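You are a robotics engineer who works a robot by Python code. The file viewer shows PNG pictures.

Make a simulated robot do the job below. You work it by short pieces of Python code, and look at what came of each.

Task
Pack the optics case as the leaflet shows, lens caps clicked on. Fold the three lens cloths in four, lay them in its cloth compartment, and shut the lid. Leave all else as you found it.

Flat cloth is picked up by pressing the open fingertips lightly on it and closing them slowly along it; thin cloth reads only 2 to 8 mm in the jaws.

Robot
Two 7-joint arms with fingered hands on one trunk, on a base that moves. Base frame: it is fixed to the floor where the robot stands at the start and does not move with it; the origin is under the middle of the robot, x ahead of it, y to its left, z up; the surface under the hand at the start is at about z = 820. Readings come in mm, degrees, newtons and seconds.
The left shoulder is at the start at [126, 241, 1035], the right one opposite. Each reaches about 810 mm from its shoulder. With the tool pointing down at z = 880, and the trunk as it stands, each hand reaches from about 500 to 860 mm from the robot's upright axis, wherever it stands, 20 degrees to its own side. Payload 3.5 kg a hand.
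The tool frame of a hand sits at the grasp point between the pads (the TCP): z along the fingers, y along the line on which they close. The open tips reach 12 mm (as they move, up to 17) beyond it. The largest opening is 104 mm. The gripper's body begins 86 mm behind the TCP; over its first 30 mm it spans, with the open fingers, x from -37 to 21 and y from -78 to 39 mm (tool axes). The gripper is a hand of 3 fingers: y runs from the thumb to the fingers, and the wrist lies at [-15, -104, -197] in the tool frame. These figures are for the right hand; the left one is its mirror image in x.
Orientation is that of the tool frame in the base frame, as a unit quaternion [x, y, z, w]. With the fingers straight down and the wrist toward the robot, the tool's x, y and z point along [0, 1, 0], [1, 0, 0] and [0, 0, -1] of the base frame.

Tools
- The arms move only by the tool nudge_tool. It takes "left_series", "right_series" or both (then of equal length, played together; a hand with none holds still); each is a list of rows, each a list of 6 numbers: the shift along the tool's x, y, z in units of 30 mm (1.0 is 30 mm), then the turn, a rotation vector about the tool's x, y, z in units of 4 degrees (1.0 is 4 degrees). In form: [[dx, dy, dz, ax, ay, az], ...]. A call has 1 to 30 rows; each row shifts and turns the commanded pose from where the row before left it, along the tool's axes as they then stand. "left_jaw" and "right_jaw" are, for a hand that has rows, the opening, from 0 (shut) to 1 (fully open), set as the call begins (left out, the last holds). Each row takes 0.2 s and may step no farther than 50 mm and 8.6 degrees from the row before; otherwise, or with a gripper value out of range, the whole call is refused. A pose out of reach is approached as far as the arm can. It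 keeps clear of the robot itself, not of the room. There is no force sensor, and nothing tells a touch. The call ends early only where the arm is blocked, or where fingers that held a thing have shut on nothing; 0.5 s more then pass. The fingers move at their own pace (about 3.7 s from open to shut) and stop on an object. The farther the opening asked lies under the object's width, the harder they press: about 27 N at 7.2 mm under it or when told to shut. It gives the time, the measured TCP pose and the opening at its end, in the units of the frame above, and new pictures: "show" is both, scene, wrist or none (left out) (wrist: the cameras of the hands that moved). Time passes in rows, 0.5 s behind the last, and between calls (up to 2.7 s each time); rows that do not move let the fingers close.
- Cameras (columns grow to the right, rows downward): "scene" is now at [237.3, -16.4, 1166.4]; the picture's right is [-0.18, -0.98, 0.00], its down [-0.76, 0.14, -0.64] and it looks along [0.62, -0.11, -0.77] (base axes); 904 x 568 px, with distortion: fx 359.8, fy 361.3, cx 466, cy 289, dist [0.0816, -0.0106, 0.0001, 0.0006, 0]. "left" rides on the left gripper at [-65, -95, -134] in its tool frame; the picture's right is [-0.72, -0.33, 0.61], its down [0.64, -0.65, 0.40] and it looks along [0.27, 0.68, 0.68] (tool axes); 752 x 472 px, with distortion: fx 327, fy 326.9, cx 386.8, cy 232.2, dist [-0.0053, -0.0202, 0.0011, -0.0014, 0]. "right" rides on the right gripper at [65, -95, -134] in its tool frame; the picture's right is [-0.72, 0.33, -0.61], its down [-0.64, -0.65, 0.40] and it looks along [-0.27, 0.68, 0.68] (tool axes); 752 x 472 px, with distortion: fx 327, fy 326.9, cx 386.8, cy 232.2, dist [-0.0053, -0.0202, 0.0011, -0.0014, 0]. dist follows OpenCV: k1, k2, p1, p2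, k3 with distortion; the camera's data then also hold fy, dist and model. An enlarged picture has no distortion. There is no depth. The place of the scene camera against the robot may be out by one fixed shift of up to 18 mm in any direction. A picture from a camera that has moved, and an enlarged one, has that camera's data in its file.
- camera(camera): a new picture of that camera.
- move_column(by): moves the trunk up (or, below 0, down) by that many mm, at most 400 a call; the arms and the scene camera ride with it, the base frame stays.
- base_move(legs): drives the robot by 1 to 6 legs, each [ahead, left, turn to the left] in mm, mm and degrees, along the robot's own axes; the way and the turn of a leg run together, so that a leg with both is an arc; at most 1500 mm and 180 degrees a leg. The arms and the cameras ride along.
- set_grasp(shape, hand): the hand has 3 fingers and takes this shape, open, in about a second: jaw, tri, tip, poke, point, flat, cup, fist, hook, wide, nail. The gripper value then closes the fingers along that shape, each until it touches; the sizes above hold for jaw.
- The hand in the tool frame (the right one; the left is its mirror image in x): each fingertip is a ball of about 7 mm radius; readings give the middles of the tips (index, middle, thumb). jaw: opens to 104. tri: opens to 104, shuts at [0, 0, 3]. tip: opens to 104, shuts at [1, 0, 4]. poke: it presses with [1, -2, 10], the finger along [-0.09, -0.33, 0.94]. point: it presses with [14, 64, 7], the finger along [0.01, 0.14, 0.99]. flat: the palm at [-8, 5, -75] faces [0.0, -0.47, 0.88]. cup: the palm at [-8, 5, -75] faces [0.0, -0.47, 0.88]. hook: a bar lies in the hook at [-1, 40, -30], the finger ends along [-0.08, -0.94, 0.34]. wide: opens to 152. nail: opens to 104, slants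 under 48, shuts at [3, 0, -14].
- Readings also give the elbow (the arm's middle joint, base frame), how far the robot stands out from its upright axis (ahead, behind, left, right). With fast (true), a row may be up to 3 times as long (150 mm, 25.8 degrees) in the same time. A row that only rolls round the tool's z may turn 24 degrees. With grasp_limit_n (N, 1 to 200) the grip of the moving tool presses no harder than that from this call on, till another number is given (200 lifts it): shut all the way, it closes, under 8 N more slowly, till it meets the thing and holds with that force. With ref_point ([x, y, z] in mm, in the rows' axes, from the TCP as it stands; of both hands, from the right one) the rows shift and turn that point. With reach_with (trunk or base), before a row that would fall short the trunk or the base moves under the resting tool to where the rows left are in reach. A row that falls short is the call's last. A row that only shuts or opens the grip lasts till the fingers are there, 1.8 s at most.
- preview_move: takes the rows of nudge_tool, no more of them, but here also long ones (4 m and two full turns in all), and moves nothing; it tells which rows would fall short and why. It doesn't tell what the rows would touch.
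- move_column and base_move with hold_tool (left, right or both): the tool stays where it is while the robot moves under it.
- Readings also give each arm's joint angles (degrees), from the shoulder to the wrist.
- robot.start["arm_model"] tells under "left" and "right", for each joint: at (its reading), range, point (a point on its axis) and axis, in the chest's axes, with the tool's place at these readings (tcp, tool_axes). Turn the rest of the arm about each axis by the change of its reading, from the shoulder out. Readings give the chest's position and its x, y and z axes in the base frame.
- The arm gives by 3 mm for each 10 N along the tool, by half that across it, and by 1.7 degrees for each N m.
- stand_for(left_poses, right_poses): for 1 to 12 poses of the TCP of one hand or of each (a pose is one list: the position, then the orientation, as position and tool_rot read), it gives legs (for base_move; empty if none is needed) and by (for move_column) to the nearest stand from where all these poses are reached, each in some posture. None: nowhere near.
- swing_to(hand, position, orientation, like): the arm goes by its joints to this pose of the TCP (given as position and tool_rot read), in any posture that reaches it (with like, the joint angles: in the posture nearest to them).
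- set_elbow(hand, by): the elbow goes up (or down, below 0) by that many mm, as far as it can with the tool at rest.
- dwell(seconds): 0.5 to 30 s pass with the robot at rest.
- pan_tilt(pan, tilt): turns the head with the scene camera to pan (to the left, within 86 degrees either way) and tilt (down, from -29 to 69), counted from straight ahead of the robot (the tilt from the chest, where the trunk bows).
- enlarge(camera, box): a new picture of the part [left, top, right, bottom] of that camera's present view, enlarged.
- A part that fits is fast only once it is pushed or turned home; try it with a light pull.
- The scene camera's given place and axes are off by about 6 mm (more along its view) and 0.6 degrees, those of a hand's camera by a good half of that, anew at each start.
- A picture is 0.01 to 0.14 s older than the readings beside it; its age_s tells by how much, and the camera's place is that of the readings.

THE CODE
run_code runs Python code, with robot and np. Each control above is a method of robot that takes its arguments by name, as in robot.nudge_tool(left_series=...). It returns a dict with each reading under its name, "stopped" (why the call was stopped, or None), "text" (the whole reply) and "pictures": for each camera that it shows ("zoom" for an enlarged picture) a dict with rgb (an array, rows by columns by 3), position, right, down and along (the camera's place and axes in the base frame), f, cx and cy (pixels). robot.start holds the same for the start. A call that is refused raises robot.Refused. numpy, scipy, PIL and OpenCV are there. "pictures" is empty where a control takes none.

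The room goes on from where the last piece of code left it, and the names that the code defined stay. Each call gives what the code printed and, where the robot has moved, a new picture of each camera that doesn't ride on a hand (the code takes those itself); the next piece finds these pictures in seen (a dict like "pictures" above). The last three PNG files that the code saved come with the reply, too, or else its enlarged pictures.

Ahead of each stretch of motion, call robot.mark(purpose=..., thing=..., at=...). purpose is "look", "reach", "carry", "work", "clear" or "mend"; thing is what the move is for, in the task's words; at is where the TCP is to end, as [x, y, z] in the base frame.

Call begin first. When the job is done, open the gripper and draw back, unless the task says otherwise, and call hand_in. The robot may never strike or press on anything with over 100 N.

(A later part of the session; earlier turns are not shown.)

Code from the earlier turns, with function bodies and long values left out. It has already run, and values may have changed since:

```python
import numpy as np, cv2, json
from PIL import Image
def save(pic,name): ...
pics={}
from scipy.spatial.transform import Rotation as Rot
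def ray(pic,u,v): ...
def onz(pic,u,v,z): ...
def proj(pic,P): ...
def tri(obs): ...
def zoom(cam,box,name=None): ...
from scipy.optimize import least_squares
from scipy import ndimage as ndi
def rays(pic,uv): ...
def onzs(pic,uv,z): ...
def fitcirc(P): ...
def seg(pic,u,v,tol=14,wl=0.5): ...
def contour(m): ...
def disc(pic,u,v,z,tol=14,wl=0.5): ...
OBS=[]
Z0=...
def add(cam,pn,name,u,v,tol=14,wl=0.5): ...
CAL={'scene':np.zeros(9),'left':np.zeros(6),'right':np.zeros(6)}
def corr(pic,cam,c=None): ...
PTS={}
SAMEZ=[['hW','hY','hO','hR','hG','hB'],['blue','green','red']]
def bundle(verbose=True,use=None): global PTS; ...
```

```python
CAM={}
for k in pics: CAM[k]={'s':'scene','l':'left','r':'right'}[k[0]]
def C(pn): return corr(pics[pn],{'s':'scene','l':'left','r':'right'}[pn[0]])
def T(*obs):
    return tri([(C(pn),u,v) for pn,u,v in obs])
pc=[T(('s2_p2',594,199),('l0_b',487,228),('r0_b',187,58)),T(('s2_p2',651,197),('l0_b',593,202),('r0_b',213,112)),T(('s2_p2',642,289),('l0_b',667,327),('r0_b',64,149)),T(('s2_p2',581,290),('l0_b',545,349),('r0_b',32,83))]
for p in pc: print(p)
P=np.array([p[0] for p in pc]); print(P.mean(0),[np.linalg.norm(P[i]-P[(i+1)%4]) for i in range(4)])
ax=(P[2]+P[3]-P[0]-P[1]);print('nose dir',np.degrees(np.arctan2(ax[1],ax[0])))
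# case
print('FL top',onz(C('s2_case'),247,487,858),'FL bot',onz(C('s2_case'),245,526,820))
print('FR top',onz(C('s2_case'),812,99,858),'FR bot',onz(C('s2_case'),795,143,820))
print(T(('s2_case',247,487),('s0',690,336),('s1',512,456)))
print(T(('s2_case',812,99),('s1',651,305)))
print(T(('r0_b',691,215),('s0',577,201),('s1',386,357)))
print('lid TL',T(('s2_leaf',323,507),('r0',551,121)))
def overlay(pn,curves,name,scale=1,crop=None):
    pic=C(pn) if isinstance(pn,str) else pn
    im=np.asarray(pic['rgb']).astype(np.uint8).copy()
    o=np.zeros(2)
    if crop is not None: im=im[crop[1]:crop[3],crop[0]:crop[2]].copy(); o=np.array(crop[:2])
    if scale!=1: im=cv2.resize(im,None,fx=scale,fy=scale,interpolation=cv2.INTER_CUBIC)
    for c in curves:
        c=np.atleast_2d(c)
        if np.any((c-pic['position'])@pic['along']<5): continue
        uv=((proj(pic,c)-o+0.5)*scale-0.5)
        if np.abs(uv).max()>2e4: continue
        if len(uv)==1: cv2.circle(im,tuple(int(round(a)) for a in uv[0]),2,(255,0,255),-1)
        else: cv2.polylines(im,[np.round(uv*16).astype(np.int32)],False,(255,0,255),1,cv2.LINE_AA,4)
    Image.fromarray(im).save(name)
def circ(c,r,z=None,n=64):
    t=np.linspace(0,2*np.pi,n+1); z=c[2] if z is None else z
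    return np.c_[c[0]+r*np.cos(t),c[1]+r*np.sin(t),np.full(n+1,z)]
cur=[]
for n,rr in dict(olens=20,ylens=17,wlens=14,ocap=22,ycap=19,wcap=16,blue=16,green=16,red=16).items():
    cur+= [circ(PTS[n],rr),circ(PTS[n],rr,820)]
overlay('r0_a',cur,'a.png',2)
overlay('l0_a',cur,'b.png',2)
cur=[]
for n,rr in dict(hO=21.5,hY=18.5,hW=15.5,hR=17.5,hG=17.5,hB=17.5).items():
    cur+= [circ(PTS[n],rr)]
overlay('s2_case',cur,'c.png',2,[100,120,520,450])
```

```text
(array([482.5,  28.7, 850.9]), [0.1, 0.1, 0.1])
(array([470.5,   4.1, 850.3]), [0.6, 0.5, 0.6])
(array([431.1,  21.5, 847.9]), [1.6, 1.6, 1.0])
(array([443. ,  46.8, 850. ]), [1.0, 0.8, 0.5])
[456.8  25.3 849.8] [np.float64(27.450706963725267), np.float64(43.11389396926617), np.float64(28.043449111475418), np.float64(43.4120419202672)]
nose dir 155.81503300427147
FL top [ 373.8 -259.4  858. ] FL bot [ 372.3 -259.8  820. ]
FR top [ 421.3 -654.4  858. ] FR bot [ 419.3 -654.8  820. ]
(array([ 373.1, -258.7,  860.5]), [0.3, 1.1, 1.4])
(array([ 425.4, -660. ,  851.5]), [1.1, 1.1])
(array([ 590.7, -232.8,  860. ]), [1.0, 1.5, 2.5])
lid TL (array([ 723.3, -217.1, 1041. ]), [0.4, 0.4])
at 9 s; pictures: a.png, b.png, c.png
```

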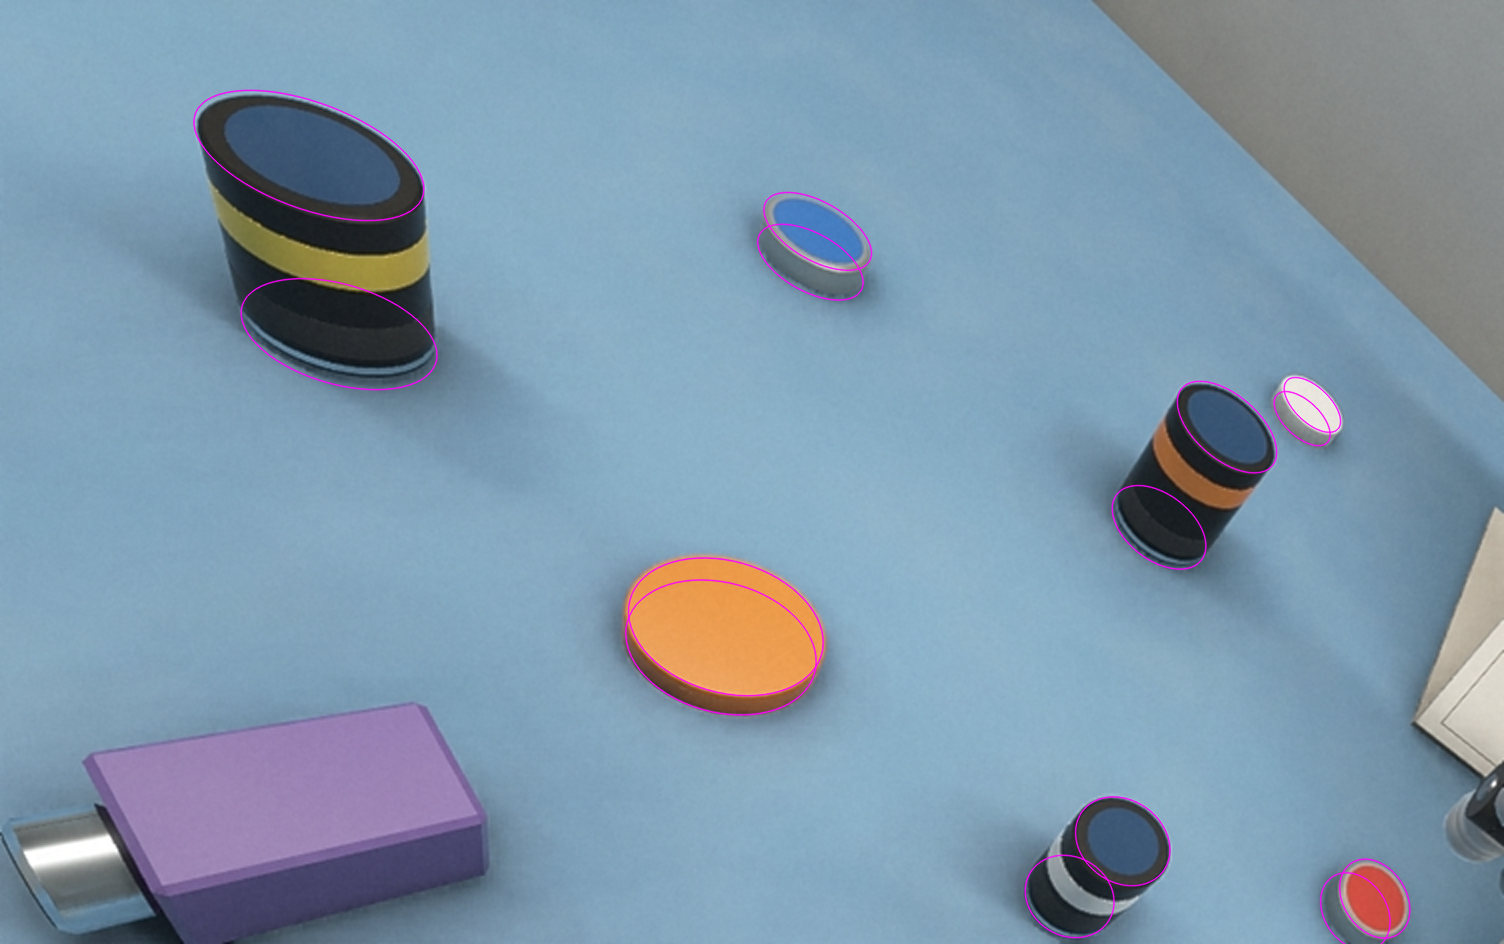

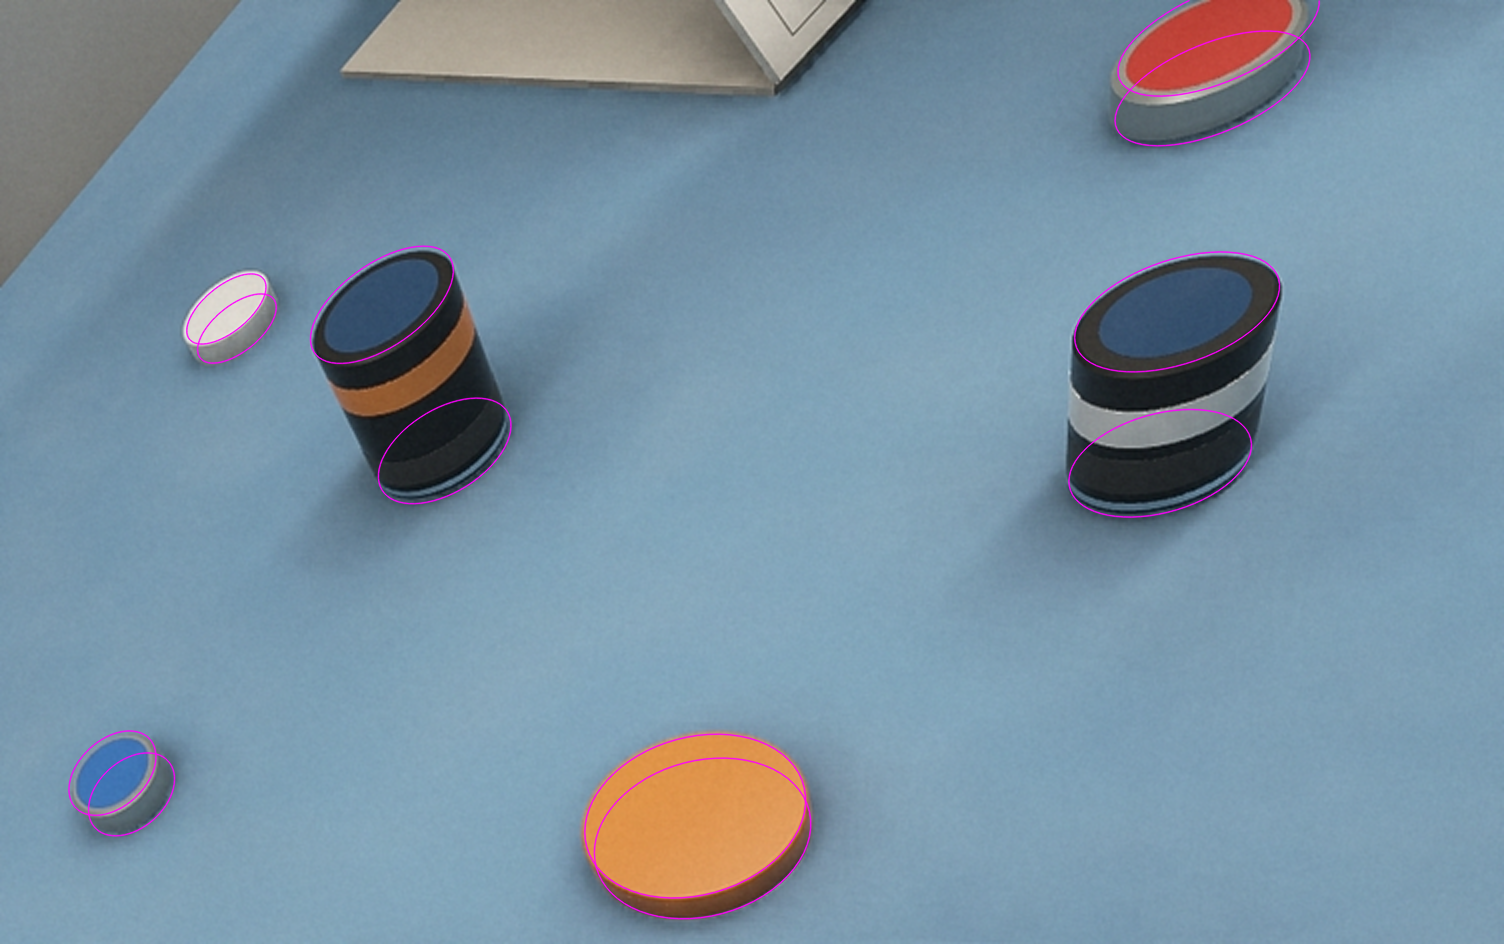

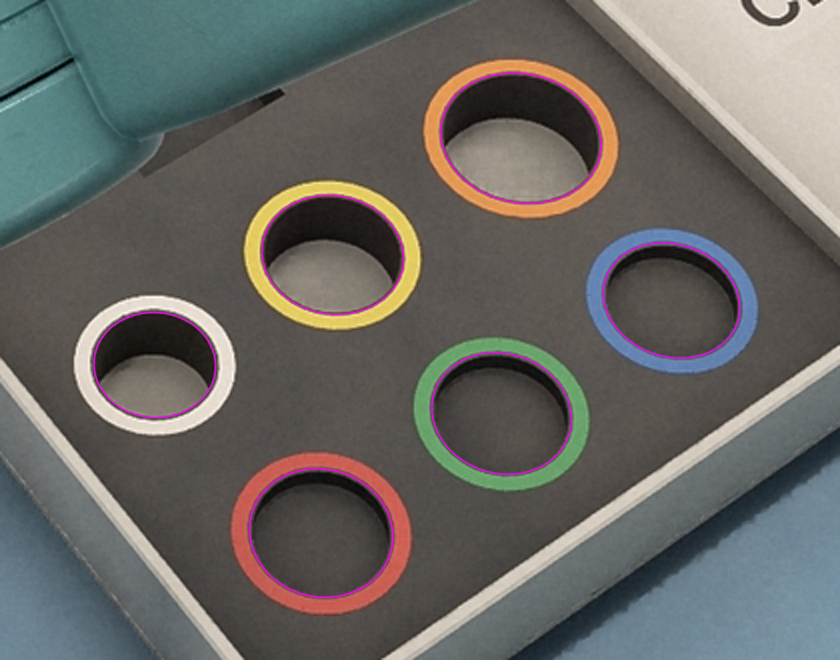

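```python
def Rdown(yaw,lean=0,side=0):
    # yaw: direction of tool y; lean>0: fingers point forward (along +y heading); side: turn about tool y
    c,s=np.cos(np.radians(yaw)),np.sin(np.radians(yaw))
    R=np.array([[-s,c,0],[c,s,0],[0,0,-1.]])
    return R@Rot.from_euler('x',-lean,degrees=True).as_matrix()@Rot.from_euler('y',side,degrees=True).as_matrix()
def pose(p,R): return [float(a) for a in p]+[float(a) for a in Rot.from_matrix(R).as_quat()]
AM=robot.start['arm_model']
def fk(h,q):
    m=AM[h]; Tm=np.eye(4); pts=[]
    for i in range(7):
        a=np.array(m['axis'][i]);p=np.array(m['point'][i])
        pts.append(Tm[:3,:3]@p+Tm[:3,3])
        R=Rot.from_rotvec(a/np.linalg.norm(a)*np.radians(q[i]-m['at'][i])).as_matrix()
        M=np.eye(4);M[:3,:3]=R;M[:3,3]=p-R@p;Tm=Tm@M
    return Tm[:3,:3]@np.array(m['tcp'])+Tm[:3,3],Tm[:3,:3]@np.array(m['tool_axes']).T,pts
st=robot.dwell(seconds=0.5) if False else None
p,R,pts=fk('left',[69.2,36.7,-109.4,95.8,23.3,-54.4,92.3])
Rc=np.array([[0.9999,0,-0.0151],[0,1,0],[0.0151,0,0.9999]]).T
print(Rc@p+[5.4,0,1438.7],Rc@R)
L=[pose([457,25,845],Rdown(-114)),pose([545,-330,858],Rdown(7)),pose([716,-32,865],Rdown(-30)),pose([496,-405,870],Rdown(-40)),pose([559,129,860],Rdown(-30)),pose([368,-29,832],Rdown(-60)),pose([847,-35,832],Rdown(-20)),pose([488,259,832],Rdown(-30)),pose([435,-411,855],Rdown(-40)),pose([629,-183,832],Rdown(0))]
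print(robot.stand_for(left_poses=L)['text'])
print(robot.stand_for(left_poses=L[:2])['text'])
Rr=[pose([716,-32,865],Rdown(30)),pose([496,-405,870],Rdown(30)),pose([559,129,860],Rdown(50)),pose([368,-29,832],Rdown(60)),pose([847,-35,832],Rdown(20)),pose([488,259,832],Rdown(60)),pose([435,-411,855],Rdown(50)),pose([629,-183,832],Rdown(10))]
print(robot.stand_for(right_poses=Rr)['text'])
print(robot.stand_for(right_poses=[pose([457,25,845],Rdown(-114)),pose([545,-330,858],Rdown(7))])['text'])
for pn,u,v in [('s2',671,444),('s2',490,568),('s2',762,510),('s2',420,500),('s2',620,352),('s2',587,157),('s2',165,329),('s2',197,568)]:
    print(u,v,onz(C(pn),u,v,820),onz(C(pn),u,v,300))
```

```text
[478.5 172.5 992.1] [[-0.  1. -0.]
 [ 1.  0. -0.]
 [-0. -0. -1.]]
legs: [[150.0, -225.0, 0.0], [0.0, 0.0, -30.0]]
by: -200.0
legs: [[75.0, -225.0, 0.0]]
by: -300.0
legs: [[150.0, -75.0, 0.0], [0.0, 0.0, 60.0]]
by: -100.0
legs: [[75.0, 75.0, 0.0]]
by: -300.0
671 444 [ 156.  -541.4  820. ] [ 200.6 -883.6  300. ]
490 568 [ 156.7 -120.7  820. ] [ 201.9 -173.3  300. ]
762 510 [  11.  -586.8  820. ] [ -44.2 -960.3  300. ]
420 500 [298.1 -56.4 820. ] [440.6 -64.7 300. ]
620 352 [ 361.3 -613.2  820. ] [  547.3 -1004.9   300. ]
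587 157 [ 1170.2 -1210.2   820. ] [ 1913.  -2012.9   300. ]
165 329 [965.3 352.8 820. ] [1567.1  626.2  300. ]
197 568 [388.3 290.6 820. ] [592.9 521.2 300. ]
at 9 s; pictures: scene
```

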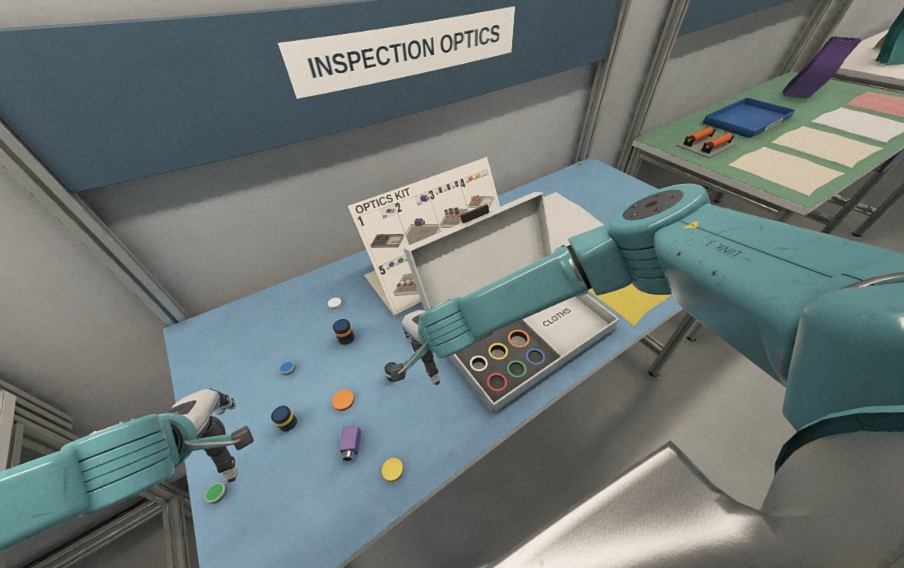

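```python
import time
def rod(a,t):
    K=np.array([[0,-a[2],a[1]],[a[2],0,-a[0]],[-a[1],a[0],0]]);return np.eye(3)+np.sin(t)*K+(1-np.cos(t))*K@K
AX={h:[np.array(a)/np.linalg.norm(a) for a in AM[h]['axis']] for h in AM}
def fkj(h,q):
    m=AM[h];R=np.eye(3);t=np.zeros(3);ps=[];axs=[]
    for i in range(7):
        p=np.array(m['point'][i]);ps.append(R@p+t);axs.append(R@AX[h][i])
        Ri=rod(AX[h][i],np.radians(q[i]-m['at'][i]));t=R@(p-Ri@p)+t;R=R@Ri
    P=R@np.array(m['tcp'])+t
    return P,R@np.array(m['tool_axes']).T,np.array(ps),np.array(axs)
def chest(bx,by,hd,h):
    pit=np.radians(max(0,17.2-0.0408*h))
    Rb=Rot.from_euler('z',hd,degrees=True).as_matrix()
    return np.array([bx,by,0])+Rb@np.array([360*np.sin(pit),0,1041+h]),Rb@Rot.from_euler('y',pit).as_matrix()
def ik(h,ch,P,R,q0=None,it=60):
    cp,cR=ch;P=cR.T@(np.asarray(P,float)-cp);R=cR.T@R
    rg=np.array(AM[h]['range']);mid=rg.mean(1);half=(rg[:,1]-rg[:,0])/2
    q=np.array(AM[h]['at'] if q0 is None else q0,float)
    for k in range(it):
        p,Rt,ps,axs=fkj(h,q)
        e=np.r_[(P-p)/200,Rot.from_matrix(R@Rt.T).as_rotvec()]
        J=np.r_[np.cross(axs,p-ps).T/200,axs.T]
        Ji=J.T@np.linalg.inv(J@J.T+1e-3*np.eye(6))
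        u=(q-mid)/half
        g=-0.3*u**5*(k<it-10)
        n=np.linalg.norm(e); ee=e*min(1,0.4/max(n,1e-9))
        dq=Ji@ee+(np.eye(7)-Ji@J)@g
        q=np.clip(q+np.degrees(dq),rg[:,0],rg[:,1])
    p,Rt,ps,axs=fkj(h,q)
    err=np.linalg.norm(P-p)+200*np.linalg.norm(Rot.from_matrix(R@Rt.T).as_rotvec())
    return q,err,np.min(np.minimum(q-rg[:,0],rg[:,1]-q)),cR@ps[3]+cp
tg=dict(pur=([457,25,845],-114),slot=([545,-330,858],7),olens=([716,-32,865],-30),hO=([496,-405,870],-30),ylens=([559,129,860],-30),ycap=([368,-29,832],-50),wcap=([847,-35,832],-20),green=([488,259,832],-30),hB=([435,-411,855],-40),hR=([420,-296,855],-40),red=([629,-183,832],0))
for stn in [(60,-150,0,0),(60,-200,0,100),(100,-200,0,100),(100,-200,0,200),(100,-150,0,150)]:
    ch=chest(*stn);print(stn)
    for n,(P,y) in tg.items():
        out=[]
        for dz in (0,90):
            q,e,m,el=ik('left',ch,np.add(P,[0,0,dz]),Rdown(y));out.append(f'err {e:4.0f} marg {m:3.0f} q4 {q[3]:4.0f} q6 {q[5]:4.0f}')
        print('  ',n.ljust(6),out,q.round(0))
```

```text
(60, -150, 0, 0)
   pur    ['err    0 marg  21 q4  123 q6  -78', 'err    0 marg  25 q4  119 q6  -86'] [101.  57. -63. 119. 126. -86. -47.]
   slot   ['err    0 marg   1 q4   77 q6  -92', 'err    0 marg   1 q4   73 q6  -93'] [133. -22. -92.  73.  80. -93. 100.]
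   olens  ['err    0 marg  48 q4   90 q6  -67', 'err    0 marg  41 q4   85 q6  -74'] [112.  32. -75.  85.  78. -74.  23.]
   hO     ['err   23 marg   0 q4   78 q6  -78', 'err   19 marg   0 q4   73 q6  -78'] [131. -23. -86.  73.  77. -78.  72.]
   ylens  ['err    0 marg  17 q4  127 q6  -62', 'err    0 marg  21 q4  123 q6  -75'] [106.  75. -65. 123.  91. -75.  20.]
   ycap   ['err  257 marg   0 q4  144 q6  -69', 'err  161 marg   0 q4  144 q6  -74'] [114.  64. -63. 144.  94. -74.  53.]
   wcap   ['err    0 marg  30 q4   32 q6  -58', 'err    0 marg  21 q4   23 q6  -66'] [111.   3. -67.  23.  70. -66.  -1.]
   green  ['err    0 marg  19 q4  125 q6  -47', 'err    0 marg  22 q4  122 q6  -66'] [ 98. 104. -65. 122. 107. -66. -11.]
   hB     ['err   29 marg   0 q4   87 q6  -77', 'err   15 marg   0 q4   83 q6  -75'] [131. -23. -85.  83.  77. -75.  74.]
   hR     ['err    0 marg  17 q4  118 q6  -80', 'err    0 marg  19 q4  114 q6  -79'] [131.  -4. -84. 114.  76. -79.  84.]
   red    ['err    0 marg  30 q4   97 q6  -85', 'err    0 marg  29 q4   95 q6  -86'] [124.   9. -93.  95.  69. -86.  88.]
(60, -200, 0, 100)
   pur    ['err    0 marg  32 q4  112 q6  -75', 'err    0 marg  29 q4  115 q6  -82'] [ 85.  65. -68. 115. 119. -82. -66.]
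   slot   ['err    0 marg  11 q4   84 q6  -93', 'err    0 marg  11 q4   87 q6  -90'] [114. -12. -98.  87.  66. -90. 107.]
   olens  ['err    0 marg  59 q4   81 q6  -56', 'err    0 marg  50 q4   83 q6  -65'] [ 94.  38. -73.  83.  72. -65.  15.]
   hO     ['err    0 marg   9 q4   87 q6  -79', 'err    0 marg   9 q4   88 q6  -78'] [109. -14. -91.  88.  60. -78.  77.]
   ylens  ['err    0 marg  29 q4  115 q6  -45', 'err    0 marg  27 q4  117 q6  -58'] [ 86.  81. -69. 117.  85. -58.   7.]
   ycap   ['err  124 marg   0 q4  144 q6  -53', 'err  198 marg   0 q4  144 q6  -56'] [ 78.  87. -71. 144.  65. -56.  31.]
   wcap   ['err 1467 marg   0 q4    2 q6 -115', 'err   93 marg   0 q4    2 q6  -52'] [102.  -6. -67.   2.  83. -52. -27.]
   green  ['err    0 marg  36 q4  108 q6  -32', 'err    0 marg  33 q4  111 q6  -49'] [ 86. 102. -79. 111. 108. -49. -28.]
   hB     ['err    0 marg   9 q4   95 q6  -80', 'err    0 marg   8 q4   98 q6  -77'] [107. -15. -92.  98.  58. -77.  78.]
   hR     ['err    0 marg  22 q4  122 q6  -83', 'err    0 marg  19 q4  125 q6  -78'] [110.   5. -94. 125.  57. -78.  86.]
   red    ['err    0 marg  33 q4   96 q6  -82', 'err    0 marg  32 q4   99 q6  -83'] [103.  17. -93.  99.  52. -83.  85.]
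(100, -200, 0, 100)
   pur    ['err    0 marg  23 q4  121 q6  -71', 'err    0 marg  19 q4  125 q6  -79'] [ 83.  71. -68. 125. 119. -79. -63.]
   slot   ['err    0 marg  10 q4   92 q6  -96', 'err    0 marg  10 q4   94 q6  -91'] [ 118.  -13. -100.   94.   70.  -91.  115.]
   olens  ['err    0 marg  50 q4   94 q6  -58', 'err    0 marg  48 q4   96 q6  -65'] [ 94.  43. -74.  96.  71. -65.  23.]
   hO     ['err    0 marg   8 q4   93 q6  -83', 'err    0 marg   7 q4   95 q6  -80'] [112. -16. -92.  95.  61. -80.  85.]
   ylens  ['err    0 marg  20 q4  124 q6  -42', 'err    0 marg  18 q4  126 q6  -56'] [ 85.  88. -69. 126.  86. -56.   9.]
   ycap   ['err  229 marg   0 q4  144 q6  -50', 'err  350 marg   0 q4  144 q6  -43'] [ 79. 116. -74. 144.  74. -43.  17.]
   wcap   ['err    0 marg  39 q4   41 q6  -50', 'err    0 marg  42 q4   48 q6  -60'] [ 94.  19. -70.  48.  68. -60.   7.]
   green  ['err    0 marg  30 q4  114 q6  -29', 'err    0 marg  26 q4  118 q6  -48'] [ 90. 110. -84. 118. 109. -48. -30.]
   hB     ['err    0 marg   7 q4  100 q6  -85', 'err    0 marg   5 q4  103 q6  -79'] [110. -18. -93. 103.  58. -79.  86.]
   hR     ['err    0 marg  17 q4  127 q6  -87', 'err    0 marg  14 q4  130 q6  -81'] [114.   1. -95. 130.  58. -81.  95.]
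   red    ['err    0 marg  29 q4  105 q6  -86', 'err    0 marg  30 q4  109 q6  -85'] [106.  18. -96. 109.  54. -85.  94.]
(100, -200, 0, 200)
   pur    ['err    0 marg  38 q4  106 q6  -67', 'err    0 marg  29 q4  115 q6  -72'] [ 65.  65. -70. 115. 108. -72. -73.]
   slot   ['err    0 marg  11 q4   78 q6  -94', 'err    0 marg  11 q4   87 q6  -94'] [ 90. -12. -99.  87.  46. -94. 108.]
   olens  ['err    0 marg  58 q4   77 q6  -46', 'err    0 marg  58 q4   86 q6  -56'] [ 78.  39. -74.  86.  63. -56.  17.]
   hO     ['err    0 marg   9 q4   81 q6  -77', 'err    0 marg   9 q4   89 q6  -81'] [ 83. -14. -92.  89.  39. -81.  76.]
   ylens  ['err    0 marg  35 q4  109 q6  -31', 'err    0 marg  26 q4  118 q6  -42'] [ 66.  81. -73. 118.  73. -42.  10.]
   ycap   ['err    0 marg   3 q4  141 q6  -44', 'err  140 marg   0 q4  144 q6  -52'] [ 45.  80. -77. 144.  28. -52.  37.]
   wcap   ['err 1619 marg   0 q4    2 q6 -109', 'err   12 marg   7 q4    9 q6  -44'] [ 86.   1. -71.   9.  81. -44. -19.]
   green  ['err    0 marg  43 q4   99 q6  -16', 'err    0 marg  35 q4  109 q6  -28'] [ 65. 100. -84. 109. 110. -28. -37.]
   hB     ['err    0 marg  10 q4   88 q6  -78', 'err    0 marg   8 q4   97 q6  -82'] [ 77. -15. -94.  97.  34. -82.  72.]
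   hR     ['err    0 marg  29 q4  115 q6  -82', 'err    0 marg  20 q4  124 q6  -85'] [ 82.   5. -99. 124.  34. -85.  81.]
   red    ['err    0 marg  38 q4   88 q6  -77', 'err    0 marg  32 q4   98 q6  -83'] [ 80.  17. -90.  98.  34. -83.  85.]
(100, -150, 0, 150)
   pur    ['err    0 marg  28 q4  116 q6  -67', 'err    0 marg  21 q4  123 q6  -73'] [ 75.  61. -71. 123. 109. -73. -58.]
   slot   ['err    0 marg   1 q4   71 q6  -95', 'err    0 marg   1 q4   77 q6  -94'] [100. -22. -98.  77.  56. -94. 108.]
   olens  ['err    0 marg  56 q4   86 q6  -54', 'err    0 marg  53 q4   91 q6  -62'] [ 87.  35. -76.  91.  63. -62.  27.]
   hO     ['err   20 marg   0 q4   73 q6  -79', 'err   25 marg   0 q4   78 q6  -80'] [ 95. -23. -91.  78.  49. -80.  77.]
   ylens  ['err    0 marg  22 q4  122 q6  -43', 'err    0 marg  16 q4  128 q6  -53'] [ 76.  79. -72. 128.  69. -53.  23.]
   ycap   ['err   80 marg   0 q4  144 q6  -64', 'err  244 marg   0 q4  144 q6  -70'] [ 61.  71. -79. 144.  35. -70.  47.]
   wcap   ['err   18 marg   1 q4    3 q6  -38', 'err    0 marg  29 q4   31 q6  -52'] [ 89.   6. -70.  31.  66. -52.   3.]
   green  ['err    0 marg  28 q4  116 q6  -18', 'err    0 marg  20 q4  124 q6  -34'] [ 70. 104. -79. 124.  96. -34. -16.]
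   hB     ['err    7 marg   0 q4   81 q6  -81', 'err   30 marg   0 q4   87 q6  -81'] [ 91. -23. -92.  87.  45. -81.  75.]
   hR     ['err    0 marg  20 q4  112 q6  -87', 'err    0 marg  16 q4  118 q6  -83'] [ 98.  -7. -97. 118.  47. -83.  89.]
   red    ['err    0 marg  31 q4   90 q6  -83', 'err    0 marg  30 q4   97 q6  -85'] [ 94.   9. -95.  97.  45. -85.  92.]
at 9 s; pictures: none, as the robot has not moved
```

```python
def best(h,ch,P,yaws,dzs=(0,90),**kw):
    b=None
    for y in yaws:
        ms=[];q=None
        for dz in dzs:
            q,e,m,el=ik(h,ch,np.add(P,[0,0,dz]),Rdown(y,**kw),q,it=40)
            ms.append(m if e<2 else -e)
        if b is None or min(ms)>b[0]: b=(min(ms),y,q)
    return b
tgR=dict(pur=([457,25,845],[-114]),slot=([545,-330,858],[7]),olens=([716,-32,865],[0,30]),hO=([496,-405,870],[-30,7,45]),ylens=([559,129,860],[10,50]),ycap=([368,-29,832],[10,50,90]),wcap=([847,-35,832],[0,25]),green=([488,259,832],[30,70]),hB=([435,-411,855],[-30,7,45]),hR=([420,-296,855],[-30,7,45,90]),red=([629,-183,832],[7]))
t0=time.time()
for stn in [(60,0,0,100),(60,60,0,100),(80,60,7,150),(80,0,20,150),(100,30,7,150),(60,30,15,100)]:
    ch=chest(*stn);print(stn)
    print('   ',{n:(lambda b:(round(b[0]),b[1]))(best('right',ch,P,ys)) for n,(P,ys) in tgR.items()})
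    print('   ',best('right',ch,[457,25,845],[-114])[2], time.time()-t0)
```

```text
(60, 0, 0, 100)
    {'pur': (7, -114), 'slot': (16, 7), 'olens': (35, 0), 'hO': (15, 7), 'ylens': (26, 50), 'ycap': (3, 90), 'wcap': (-230, 0), 'green': (4, 70), 'hB': (6, 7), 'hR': (-56, 45), 'red': (27, 7)}
    [ 121.5  -15.3 -111.3   77.   -54.   105.2   17.9] 0.45780038833618164
(60, 60, 0, 100)
    {'pur': (14, -114), 'slot': (22, 7), 'olens': (39, 0), 'hO': (15, -30), 'ylens': (37, 50), 'ycap': (-36, 90), 'wcap': (-63, 0), 'green': (15, 70), 'hB': (5, -30), 'hR': (-55, 7), 'red': (30, 7)}
    [ 124.5   -4.5 -113.4   91.3  -54.8  101.1   19. ] 0.9075217247009277
(80, 60, 7, 150)
    {'pur': (19, -114), 'slot': (18, 7), 'olens': (29, 0), 'hO': (13, 7), 'ylens': (28, 50), 'ycap': (-85, 90), 'wcap': (22, 0), 'green': (23, 70), 'hB': (13, 7), 'hR': (-85, 7), 'red': (19, 7)}
    [ 115.2    4.1 -115.4  100.4  -60.8   96.4   28.3] 1.3708505630493164
(80, 0, 20, 150)
    {'pur': (20, -114), 'slot': (5, 7), 'olens': (33, 30), 'hO': (6, 7), 'ylens': (29, 10), 'ycap': (-176, 90), 'wcap': (41, 0), 'green': (29, 70), 'hB': (0, 7), 'hR': (-39, 45), 'red': (11, 7)}
    [ 113.4   11.5 -114.2  103.3  -58.8   95.4   37.7] 1.8422164916992188
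(100, 30, 7, 150)
    {'pur': (19, -114), 'slot': (10, 7), 'olens': (37, 30), 'hO': (13, 7), 'ylens': (27, 50), 'ycap': (-110, 90), 'wcap': (32, 0), 'green': (17, 70), 'hB': (8, 7), 'hR': (-2, 45), 'red': (15, 7)}
    [ 114.2   -1.3 -113.5   97.9  -58.7   96.3   31.6] 2.3014352321624756
(60, 30, 15, 100)
    {'pur': (17, -114), 'slot': (12, 7), 'olens': (33, 0), 'hO': (6, -30), 'ylens': (29, 10), 'ycap': (-152, 90), 'wcap': (44, 0), 'green': (30, 70), 'hB': (-16, -30), 'hR': (-131, 7), 'red': (17, 7)}
    [ 124.    11.2 -113.8  104.   -53.4   98.5   31.4] 2.76760196685791
at 9 s; pictures: none, as the robot has not moved
```

```python
robot.mark(purpose='look',thing='room for the base at the table',at=[479,-152.6,980.7])
r=robot.pan_tilt(pan=-12,tilt=68)
pics['s3']=r['pictures']['scene']
print(onz(C('s1'),659,428,0),onz(C('s0'),850,403,0),onz(C('s2'),652,375,0))
for stn in [(90,40,5,200),(90,40,5,250),(70,60,5,200),(70,60,5,250),(70,60,5,50),(70,60,5,100)]:
    ch=chest(*stn);print(stn)
    tgR['ycap']=([368,-29,832],[10,50,90,120]);tgR['hR']=([420,-296,855],[-30,7,45,90,120])
    print('   ',{n:(lambda b:(round(b[0]),b[1]))(best('right',ch,P,ys)) for n,(P,ys) in tgR.items()})
```

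```text
[  488.9 -1270.      0. ] [  487.4 -1276.      0. ] [  488.8 -1268.2     0. ]
(90, 40, 5, 200)
    {'pur': (18, -114), 'slot': (15, 7), 'olens': (33, 30), 'hO': (21, 7), 'ylens': (24, 50), 'ycap': (0, 90), 'wcap': (-131, 25), 'green': (15, 70), 'hB': (15, 7), 'hR': (8, 45), 'red': (12, 7)}
(90, 40, 5, 250)
    {'pur': (17, -114), 'slot': (10, 7), 'olens': (32, 30), 'hO': (4, 7), 'ylens': (22, 50), 'ycap': (9, 90), 'wcap': (-320, 0), 'green': (11, 70), 'hB': (19, 45), 'hR': (1, 45), 'red': (8, 7)}
(70, 60, 5, 200)
    {'pur': (18, -114), 'slot': (23, 7), 'olens': (29, 0), 'hO': (27, 7), 'ylens': (27, 50), 'ycap': (3, 90), 'wcap': (-173, 25), 'green': (18, 70), 'hB': (21, 7), 'hR': (-50, 7), 'red': (16, 7)}
(70, 60, 5, 250)
    {'pur': (17, -114), 'slot': (18, 7), 'olens': (28, 0), 'hO': (23, 7), 'ylens': (25, 50), 'ycap': (11, 90), 'wcap': (-240, 0), 'green': (14, 70), 'hB': (1, 7), 'hR': (-93, -30), 'red': (13, 7)}
(70, 60, 5, 50)
    {'pur': (13, -114), 'slot': (16, 7), 'olens': (39, 0), 'hO': (9, -30), 'ylens': (31, 10), 'ycap': (-107, 90), 'wcap': (36, 0), 'green': (22, 70), 'hB': (2, -30), 'hR': (-105, 7), 'red': (21, 7)}
(70, 60, 5, 100)
    {'pur': (16, -114), 'slot': (18, 7), 'olens': (35, 0), 'hO': (11, -30), 'ylens': (33, 50), 'ycap': (-99, 90), 'wcap': (29, 0), 'green': (21, 70), 'hB': (3, -30), 'hR': (-93, 7), 'red': (23, 7)}
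at 11 s; pictures: scene
```

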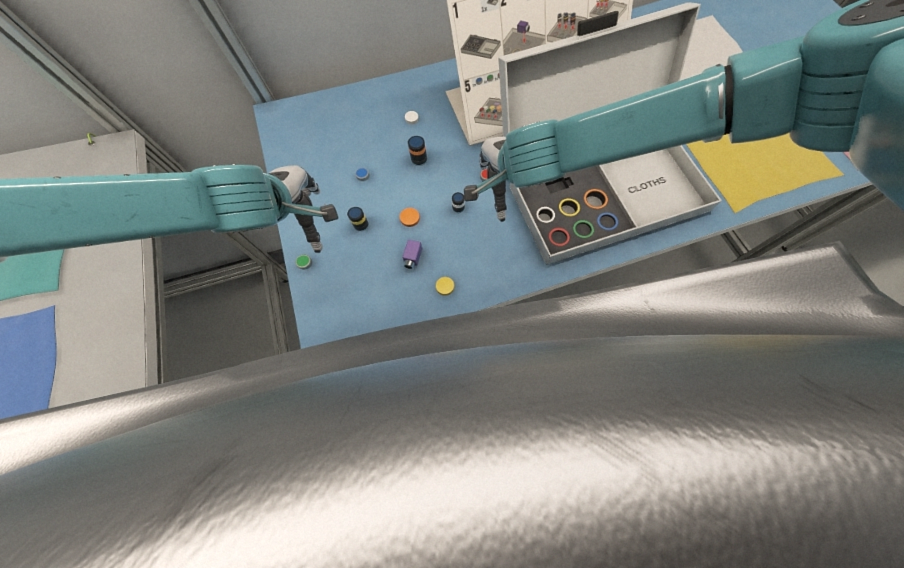

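```python
pics['s3_slot']=zoom('scene',[520,160,660,250],'a.png')
pics['s3_cloth']=zoom('scene',[640,0,904,240],'b.png')
Image.fromarray(np.asarray(pics['s0']['rgb']).astype(np.uint8)[430:568,200:480]).resize((1120,552),Image.BICUBIC).save('c.png')
for stn in [(35,0,15,-30),(35,0,15,50),(35,0,15,200),(35,0,15,260),(40,30,12,0),(40,30,12,200),(40,30,12,260)]:
    ch=chest(*stn);print(stn)
    print('   ',{n:(lambda b:(round(b[0]),b[1]))(best('right',ch,P,ys)) for n,(P,ys) in tgR.items()})
```

```text
(35, 0, 15, -30)
    {'pur': (4, -114), 'slot': (9, 7), 'olens': (29, 0), 'hO': (3, -30), 'ylens': (31, 50), 'ycap': (-83, 120), 'wcap': (37, 0), 'green': (28, 70), 'hB': (-23, 7), 'hR': (-74, 45), 'red': (15, 7)}
(35, 0, 15, 50)
    {'pur': (11, -114), 'slot': (11, 7), 'olens': (37, 0), 'hO': (5, 7), 'ylens': (35, 50), 'ycap': (-91, 90), 'wcap': (37, 0), 'green': (26, 70), 'hB': (-46, -30), 'hR': (-119, 45), 'red': (20, 7)}
(35, 0, 15, 200)
    {'pur': (16, -114), 'slot': (11, 7), 'olens': (30, 30), 'hO': (17, 7), 'ylens': (29, 50), 'ycap': (4, 90), 'wcap': (-178, 25), 'green': (19, 70), 'hB': (13, 7), 'hR': (7, 45), 'red': (13, 7)}
(35, 0, 15, 260)
    {'pur': (16, -114), 'slot': (4, 7), 'olens': (30, 0), 'hO': (14, 45), 'ylens': (27, 50), 'ycap': (14, 90), 'wcap': (-565, 0), 'green': (11, 70), 'hB': (19, 45), 'hR': (-75, 45), 'red': (9, 7)}
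(40, 30, 12, 0)
    {'pur': (8, -114), 'slot': (13, 7), 'olens': (33, 0), 'hO': (7, -30), 'ylens': (30, 50), 'ycap': (-126, 120), 'wcap': (35, 0), 'green': (29, 70), 'hB': (-11, -30), 'hR': (-113, 45), 'red': (18, 7)}
(40, 30, 12, 200)
    {'pur': (17, -114), 'slot': (17, 7), 'olens': (30, 0), 'hO': (24, 7), 'ylens': (29, 50), 'ycap': (4, 90), 'wcap': (-306, 25), 'green': (21, 70), 'hB': (18, 7), 'hR': (12, 45), 'red': (15, 7)}
(40, 30, 12, 260)
    {'pur': (17, -114), 'slot': (10, 7), 'olens': (30, 0), 'hO': (-2, -30), 'ylens': (27, 50), 'ycap': (11, 90), 'wcap': (-549, 0), 'green': (15, 70), 'hB': (9, 45), 'hR': (12, 45), 'red': (11, 7)}
at 11 s; pictures: a.png, b.png, c.png
```

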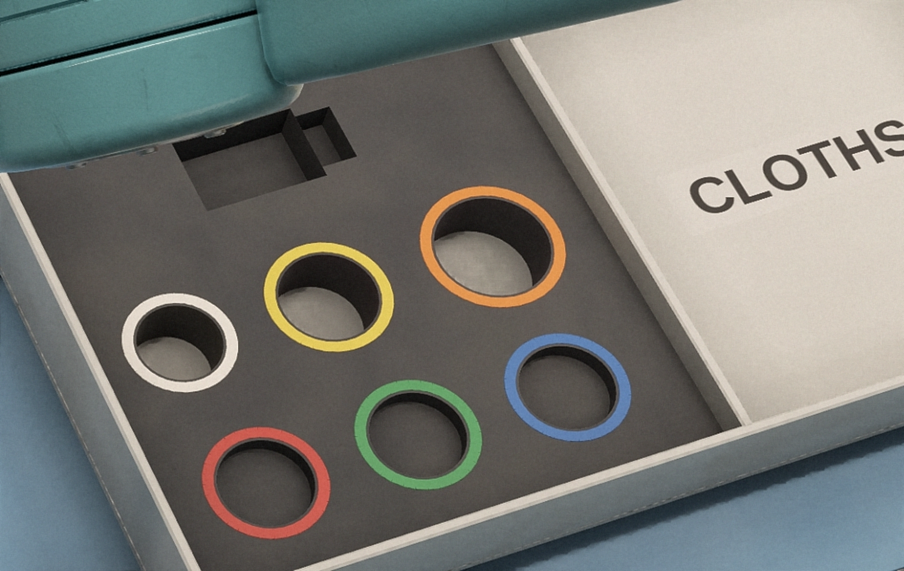

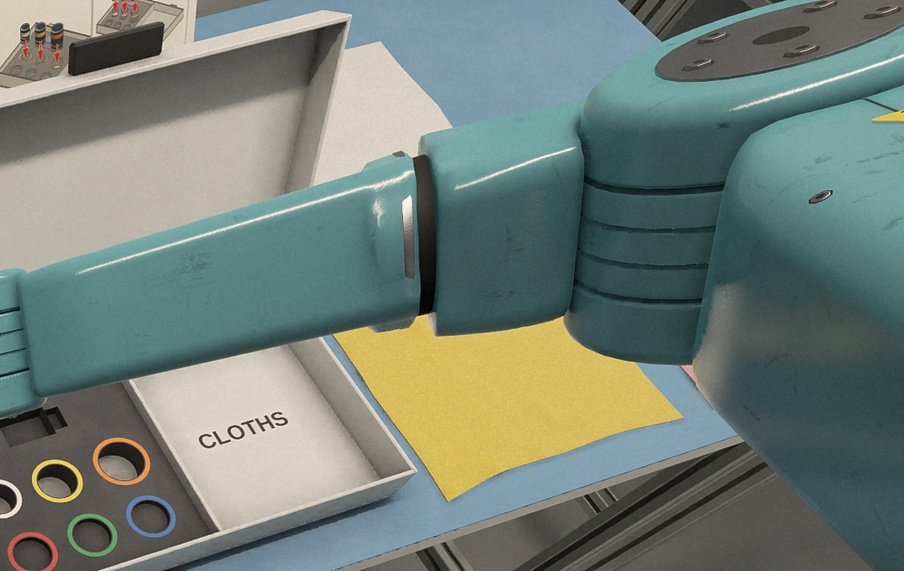

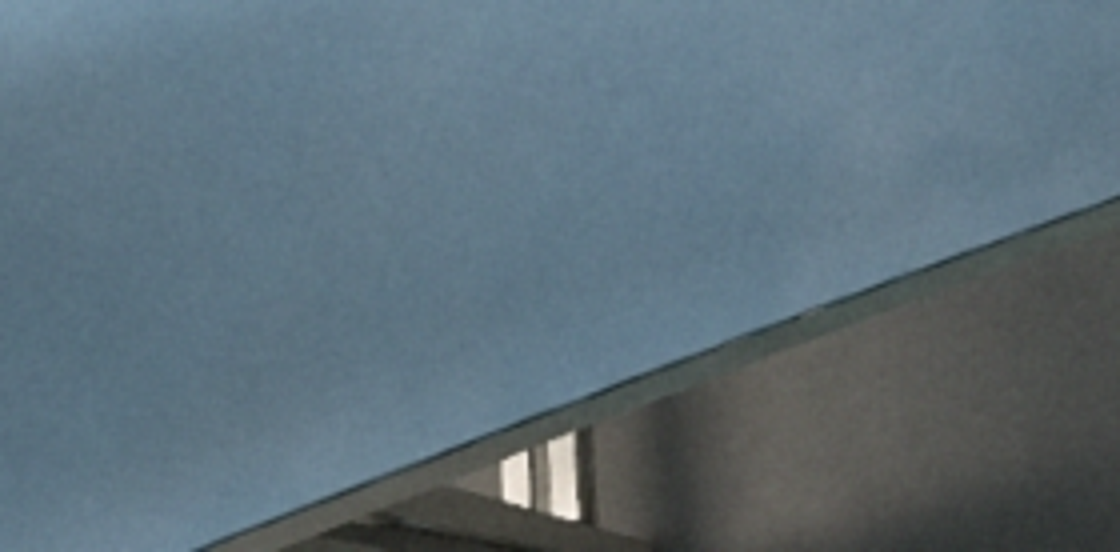

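```python
S=C('s3_slot')
sl=[onz(S,u,v,846.6) for u,v in [(207,211),(327,176),(291,107),(173,143),(356,156),(330,106)]]
for p in sl: print(p)
for n,uv in dict(hW=(180,297),hY=(328,246),hO=(490,190),hR=(262,431),hG=(415,384),hB=(565,337)).items(): add('scene','s3_slot',n,*uv,25)
print('floor',onz(S,216,150,835),onz(S,283,131,835))
LAST={}
def upd(r):
    LAST.update({k:v for k,v in r.items() if k not in('pictures','text')}); return r
def PR(h): return np.array(LAST[h+'_position'],float),Rot.from_quat(LAST[h+'_tool_rot']).as_matrix()
robot.mark(purpose='reach',thing='purple part',at=[540,-40,980])
r=upd(robot.move_column(by=-200,hold_tool='both')); print(r['text'])
r=upd(robot.base_move(legs=[[42,10,12]])); print(r['text'])
r=upd(robot.pan_tilt(pan=-25,tilt=52)); pics['s4']=r['pictures']['scene']
print(pics['s4']['position'])
```

```text
[ 531.5 -309.9  846.6]
[ 536.9 -357.4  846.6]
[ 569.3 -354.   846.6]
[ 563.  -306.6  846.6]
[ 543.1 -370.5  846.6]
[ 566.6 -368.3  846.6]
s3_slot hW [179.4 341.6] [ 496.8 -285.9   20.4] 0.08
s3_slot hY [328.2 295.9] [ 504.2 -343.6   22.8] 0.08
s3_slot hO [492.1 245.5] [ 512.5 -408.3   25.9] 0.09
s3_slot hR [265.5 481.7] [ 435.8 -298.5   21.9] 0.09
s3_slot hG [417.5 433.6] [ 443.2 -356.2   21.9] 0.08
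s3_slot hB [566.9 386.1] [ 450.6 -414.    22.1] 0.09
floor [ 564.7 -326.2  835. ] [ 567.7 -353.4  835. ]
clock: 14.1
left_position: [478.3, 172.8, 992.9]
left_tool_rot: [0.707, 0.707, 0.0, 0.0]
left_finger_gap: 103.7
left_shape: jaw
left_fingertips: [[-6.0, 57.4, 3.1], [10.9, 58.6, 3.6], [0.4, -59.3, 2.0]]
left_joint angles: [95.4, 48.3, -99.9, 123.4, 47.1, -74.6, 83.4]
left_elbow: [278.0, 447.0, 1234.0]
right_position: [478.5, -152.5, 981.6]
right_tool_rot: [0.707, 0.707, 0.001, -0.001]
right_finger_gap: 103.7
right_shape: jaw
right_fingertips: [[6.2, 58.2, 3.0], [-10.7, 59.3, 4.6], [0.6, -59.4, 2.3]]
right_joint angles: [92.7, 44.5, -99.1, 122.0, -135.2, 76.1, -94.3]
right_elbow: [290.0, -432.0, 1223.0]
trunk travel left (down, up): [-335.0, 419.0]
robot x, y, heading: [-0.2, -3.7, 0.1]
stands out: [560.0, 240.0, 510.0, 500.0]
chest position: [35.8, -0.0, 1241.8]
chest axes: [[0.995, 0.0, -0.1001], [0.0, 1.0, 0.0], [0.1001, 0.0, 0.995]]
head pan, tilt: [-12.0, 67.9]
clock: 15.6
left_position: [472.8, 284.2, 991.9]
left_tool_rot: [0.628, 0.778, -0.001, -0.001]
left_finger_gap: 103.7
left_shape: jaw
left_fingertips: [[-6.0, 57.4, 3.1], [10.9, 58.6, 3.6], [0.4, -59.3, 2.0]]
left_joint angles: [95.4, 48.3, -100.0, 123.3, 47.0, -74.5, 83.4]
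left_elbow: [218.0, 510.0, 1233.0]
right_position: [541.7, -33.6, 980.7]
right_tool_rot: [0.628, 0.778, 0.001, -0.001]
right_finger_gap: 103.7
right_shape: jaw
right_fingertips: [[6.2, 58.2, 3.0], [-10.7, 59.3, 4.6], [0.6, -59.4, 2.3]]
right_joint angles: [92.7, 44.5, -99.1, 122.0, -135.2, 76.1, -94.2]
right_elbow: [417.0, -346.0, 1223.0]
trunk travel left (down, up): [-336.0, 418.0]
robot x, y, heading: [41.1, 15.6, 12.2]
stands out: [560.0, 240.0, 510.0, 500.0]
chest position: [77.0, 22.0, 1241.7]
chest axes: [[0.9725, 0.2102, -0.1007], [-0.2113, 0.9774, -0.0002], [0.0984, 0.0215, 0.9949]]
head pan, tilt: [-12.0, 67.9]
[ 184.7    6.3 1371. ]
at 17 s; pictures: scene
```

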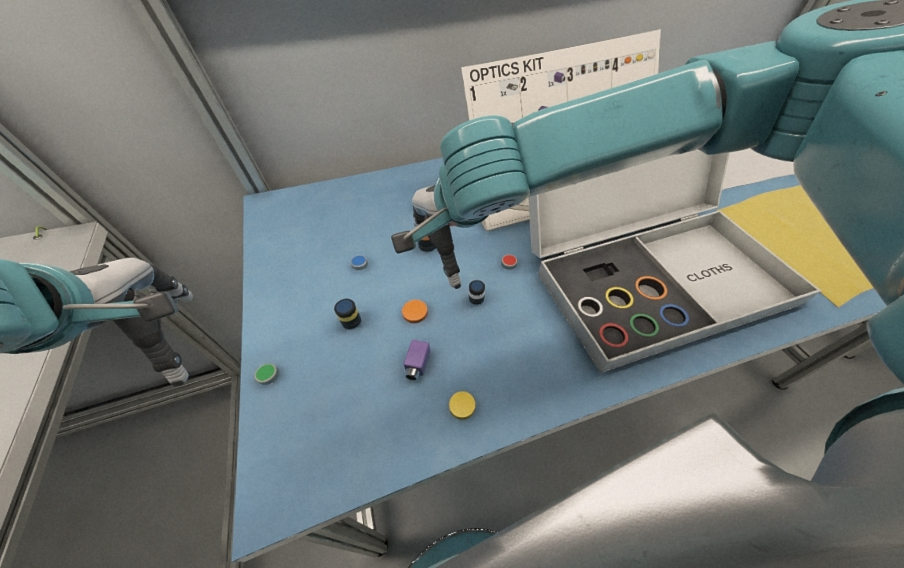

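```python
def heading(): 
    a=np.array(LAST['chest axes'])[1]; return np.degrees(np.arctan2(-a[0],a[1]))
def corr(pic,cam,c=None):
    c=CAL[cam] if c is None else c
    R=np.c_[pic['right'],pic['down'],pic['along']]
    U,_,Vt=np.linalg.svd(R);R=U@Vt
    pos=np.asarray(pic['position'],float)+R@c[:3]
    if cam=='scene':
        a=np.radians(pic.get('hd',0)); pos=pos+np.array([np.cos(a)*c[6]-np.sin(a)*c[7],np.sin(a)*c[6]+np.cos(a)*c[7],c[8]])
    R2=R@Rot.from_rotvec(np.radians(c[3:6])).as_matrix()
    q=dict(pic);q.update(position=pos,right=R2[:,0],down=R2[:,1],along=R2[:,2]);return q
def tag(p):
    p=dict(p);p['hd']=heading();p['PR']={h:PR(h) for h in('left','right')};return p
def snap(cam,pn,name=None):
    pics[pn]=tag(robot.camera(camera=cam)['pictures'][cam])
    if name: save(pics[pn],name)
    return pics[pn]
def zm(cam,pn,box,name=None):
    W,H=(904,568) if cam=='scene' else (752,472)
    b=[max(0,box[0]),max(0,box[1]),min(W,box[2]),min(H,box[3])]
    pics[pn]=tag(zoom(cam,b,name)); return pics[pn]
def zat(cam,base,pn,P,rad,name=None):
    pic=C(base);W,H=(904,568) if cam=='scene' else (752,472)
    uv=proj(pic,P)[0];d=(np.asarray(P)-pic['position'])@pic['along']
    if d<10 or not(0<uv[0]<W and 0<uv[1]<H): return None
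    hh=max(rad/d*pic['f'],H/12);hw=hh*W/H
    u=min(max(uv[0],hw),W-hw);v=min(max(uv[1],hh),H-hh)
    return zm(cam,pn,[u-hw,v-hh,u+hw,v+hh],name)
RAD=dict(olens=15.9,ylens=12.9,wlens=10.4,blue=12.8,green=12.8,red=12.8,ocap=21.6,ycap=18.6,wcap=16.0,hW=20.5,hY=23,hO=26,hR=22,hG=22,hB=22)
def find(pn,name,P=None,tol=None,quiet=False):
    pic=C(pn);P=PTS[name] if P is None else np.asarray(P,float);R=RAD[name];H,W=pic['rgb'].shape[:2]
    ring=name[0]=='h';cap='cap' in name
    seeds=[P+[(R-2)*np.cos(t),(R-2)*np.sin(t),0] for t in np.linspace(0,6.28,7)[:-1]] if ring else [P,P+[R/2,0,0],P-[R/2,0,0],P+[0,R/2,0],P-[0,R/2,0]]
    bestr=None
    for s in seeds:
        u,v=proj(pic,s)[0]
        if not(2<u<W-3 and 2<v<H-3): continue
        m=seg(pic,u,v,tol or (25 if ring else 10 if cap else 14),1 if cap else .5)
        if m.sum()<60: continue
        c=contour(m);c=c[(c[:,0]>0)&(c[:,1]>0)&(c[:,0]<W-1)&(c[:,1]<H-1)]
        if len(c)<20: continue
        Q=onzs(pic,c,P[2])[:,:2]
        x=np.array([P[0],P[1],R]); 
        for th in (6,3,1.5,0.7):
            k=np.abs(np.hypot(*(Q-x[:2]).T)-x[2])<th
            if k.sum()<20: break
            x,e=fitcirc(Q[k])
        else:
            cov=len(set((np.arctan2(*(Q[k]-x[:2]).T)//0.2).astype(int)))/32
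            if abs(x[2]-R)<1.2 and e<0.3 and cov>0.5 and (bestr is None or cov>bestr[2]): bestr=(x,e,cov)
    if bestr is None: return None
    x,e,cov=bestr
    if not quiet: print(pn,name,'xy',x[:2],'d',x[:2]-P[:2],'r %.2f e %.2f cov %.2f'%(x[2],e,cov))
    return x,proj(pic,[x[0],x[1],P[2]])[0],cov
GONE=set()
def survey(cam,base,names=None,addobs=True):
    snap(cam,base)
    for n in names or [n for n in RAD if n not in GONE]:
        pn=base+'_'+n
        if zat(cam,base,pn,PTS[n],40) is None: continue
        f=find(pn,n)
        if f is not None and addobs: OBS.append((cam,pn,n,f[1][0],f[1][1],1 if f[2]>0.8 else 2))
survey('scene','s4');survey('right','r4');survey('left','l4')
OBS=[o if o[1]!='s0' else o[:5]+(2,) for o in OBS]
bundle()
save(pics['r4'],'a.png');save(pics['l4'],'b.png')
```

```text
s4_ylens ylens xy [557.5 127.3] d [-1.1 -1.9] r 12.91 e 0.07 cov 1.00
s4_wlens wlens xy [ 557.6 -100.9] d [-0.8 -2.6] r 10.47 e 0.09 cov 1.00
s4_blue blue xy [694.  107.3] d [-0.9 -2.2] r 13.04 e 0.08 cov 1.00
s4_green green xy [487.3 256.9] d [-0.7 -2.2] r 13.15 e 0.07 cov 1.00
s4_red red xy [ 628.4 -185.9] d [-0.3 -2.6] r 12.92 e 0.10 cov 1.00
s4_ocap ocap xy [553.4  15.4] d [-0.8 -2.4] r 21.88 e 0.09 cov 1.00
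s4_ycap ycap xy [367.4 -31.4] d [-0.6 -2.2] r 18.95 e 0.07 cov 1.00
s4_hW hW xy [ 480.4 -285.8] d [-0.6 -2.5] r 20.32 e 0.07 cov 1.00
s4_hY hY xy [ 487.5 -343.3] d [-0.6 -2.4] r 22.77 e 0.08 cov 1.00
s4_hO hO xy [ 495.4 -407.7] d [-0.6 -2.5] r 25.79 e 0.08 cov 1.00
s4_hR hR xy [ 419.8 -298.3] d [-0.6 -2.5] r 21.83 e 0.07 cov 1.00
s4_hG hG xy [ 426.8 -355.8] d [-0.7 -2.4] r 21.83 e 0.07 cov 1.00
s4_hB hB xy [ 433.9 -413.3] d [-0.7 -2.7] r 21.96 e 0.08 cov 1.00
r4_ylens ylens xy [559.2 128.9] d [ 0.6 -0.3] r 12.90 e 0.04 cov 1.00
r4_blue blue xy [695.5 109. ] d [ 0.7 -0.5] r 13.21 e 0.06 cov 1.00
r4_ocap ocap xy [554.8  17. ] d [ 0.5 -0.8] r 22.11 e 0.04 cov 1.00
r4_wcap wcap xy [848.3 -36.1] d [ 1.2 -0.8] r 16.62 e 0.10 cov 0.53
l4_ylens ylens xy [558.1 130.2] d [-0.5  1. ] r 12.75 e 0.04 cov 1.00
l4_blue blue xy [694.1 110.2] d [-0.8  0.7] r 13.11 e 0.05 cov 1.00
l4_green green xy [488.6 258.3] d [ 0.6 -0.7] r 13.16 e 0.04 cov 1.00
blue [699.8 111.4 830.8] sd [2.1 1.5 2.2]
green [491.8 260.  830.8] sd [1.6 1.3 2.2]
hB [ 440.1 -408.8  847.7] sd [1.4 1.9 2.3]
hG [ 432.7 -351.5  847.7] sd [1.3 1.8 2.3]
hO [ 501.3 -403.   847.7] sd [1.5 1.9 2.3]
hR [ 425.4 -294.1  847.7] sd [1.3 1.7 2.3]
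hW [ 485.8 -281.4  847.7] sd [1.4 1.8 2.3]
hY [ 492.8 -338.6  847.7] sd [1.4 1.8 2.3]
ocap [558.2  18.6 829.5] sd [1.7 1.4 2.3]
olens [719.9 -30.  877.7] sd [2.3 1.6 2.3]
red [ 634.9 -182.7  830.8] sd [1.9 1.8 2.2]
wcap [850.8 -33.1 829.2] sd [3.2 1.8 2.8]
wlens [562.1 -97.3 861.5] sd [1.7 1.6 2.2]
ycap [370.4 -28.6 835.9] sd [3.7 1.4 9.3]
ylens [563.  130.9 869.3] sd [1.7 1.3 2.1]
{'scene': array([-1.09,  5.03, -2.61, -0.32, -0.09, -0.04, -1.24, -0.61, -4.07]), 'left': array([-2.65, -1.11, -0.87, -0.14,  0.07, -0.06]), 'right': array([-0.33, -2.53,  6.51,  0.29,  0.17, -0.34])}
rms 0.4035548019312398
   s0 red [1.2 0.3]
   s0 hY [ 1.4 -0.1]
   s0 hO [ 1.3 -0.5]
   s0 hR [ 1.2 -0.2]
   s0 hG [ 1.2 -0.2]
   s0 hB [ 1.7 -0.2]
at 17 s; pictures: a.png, b.png
```

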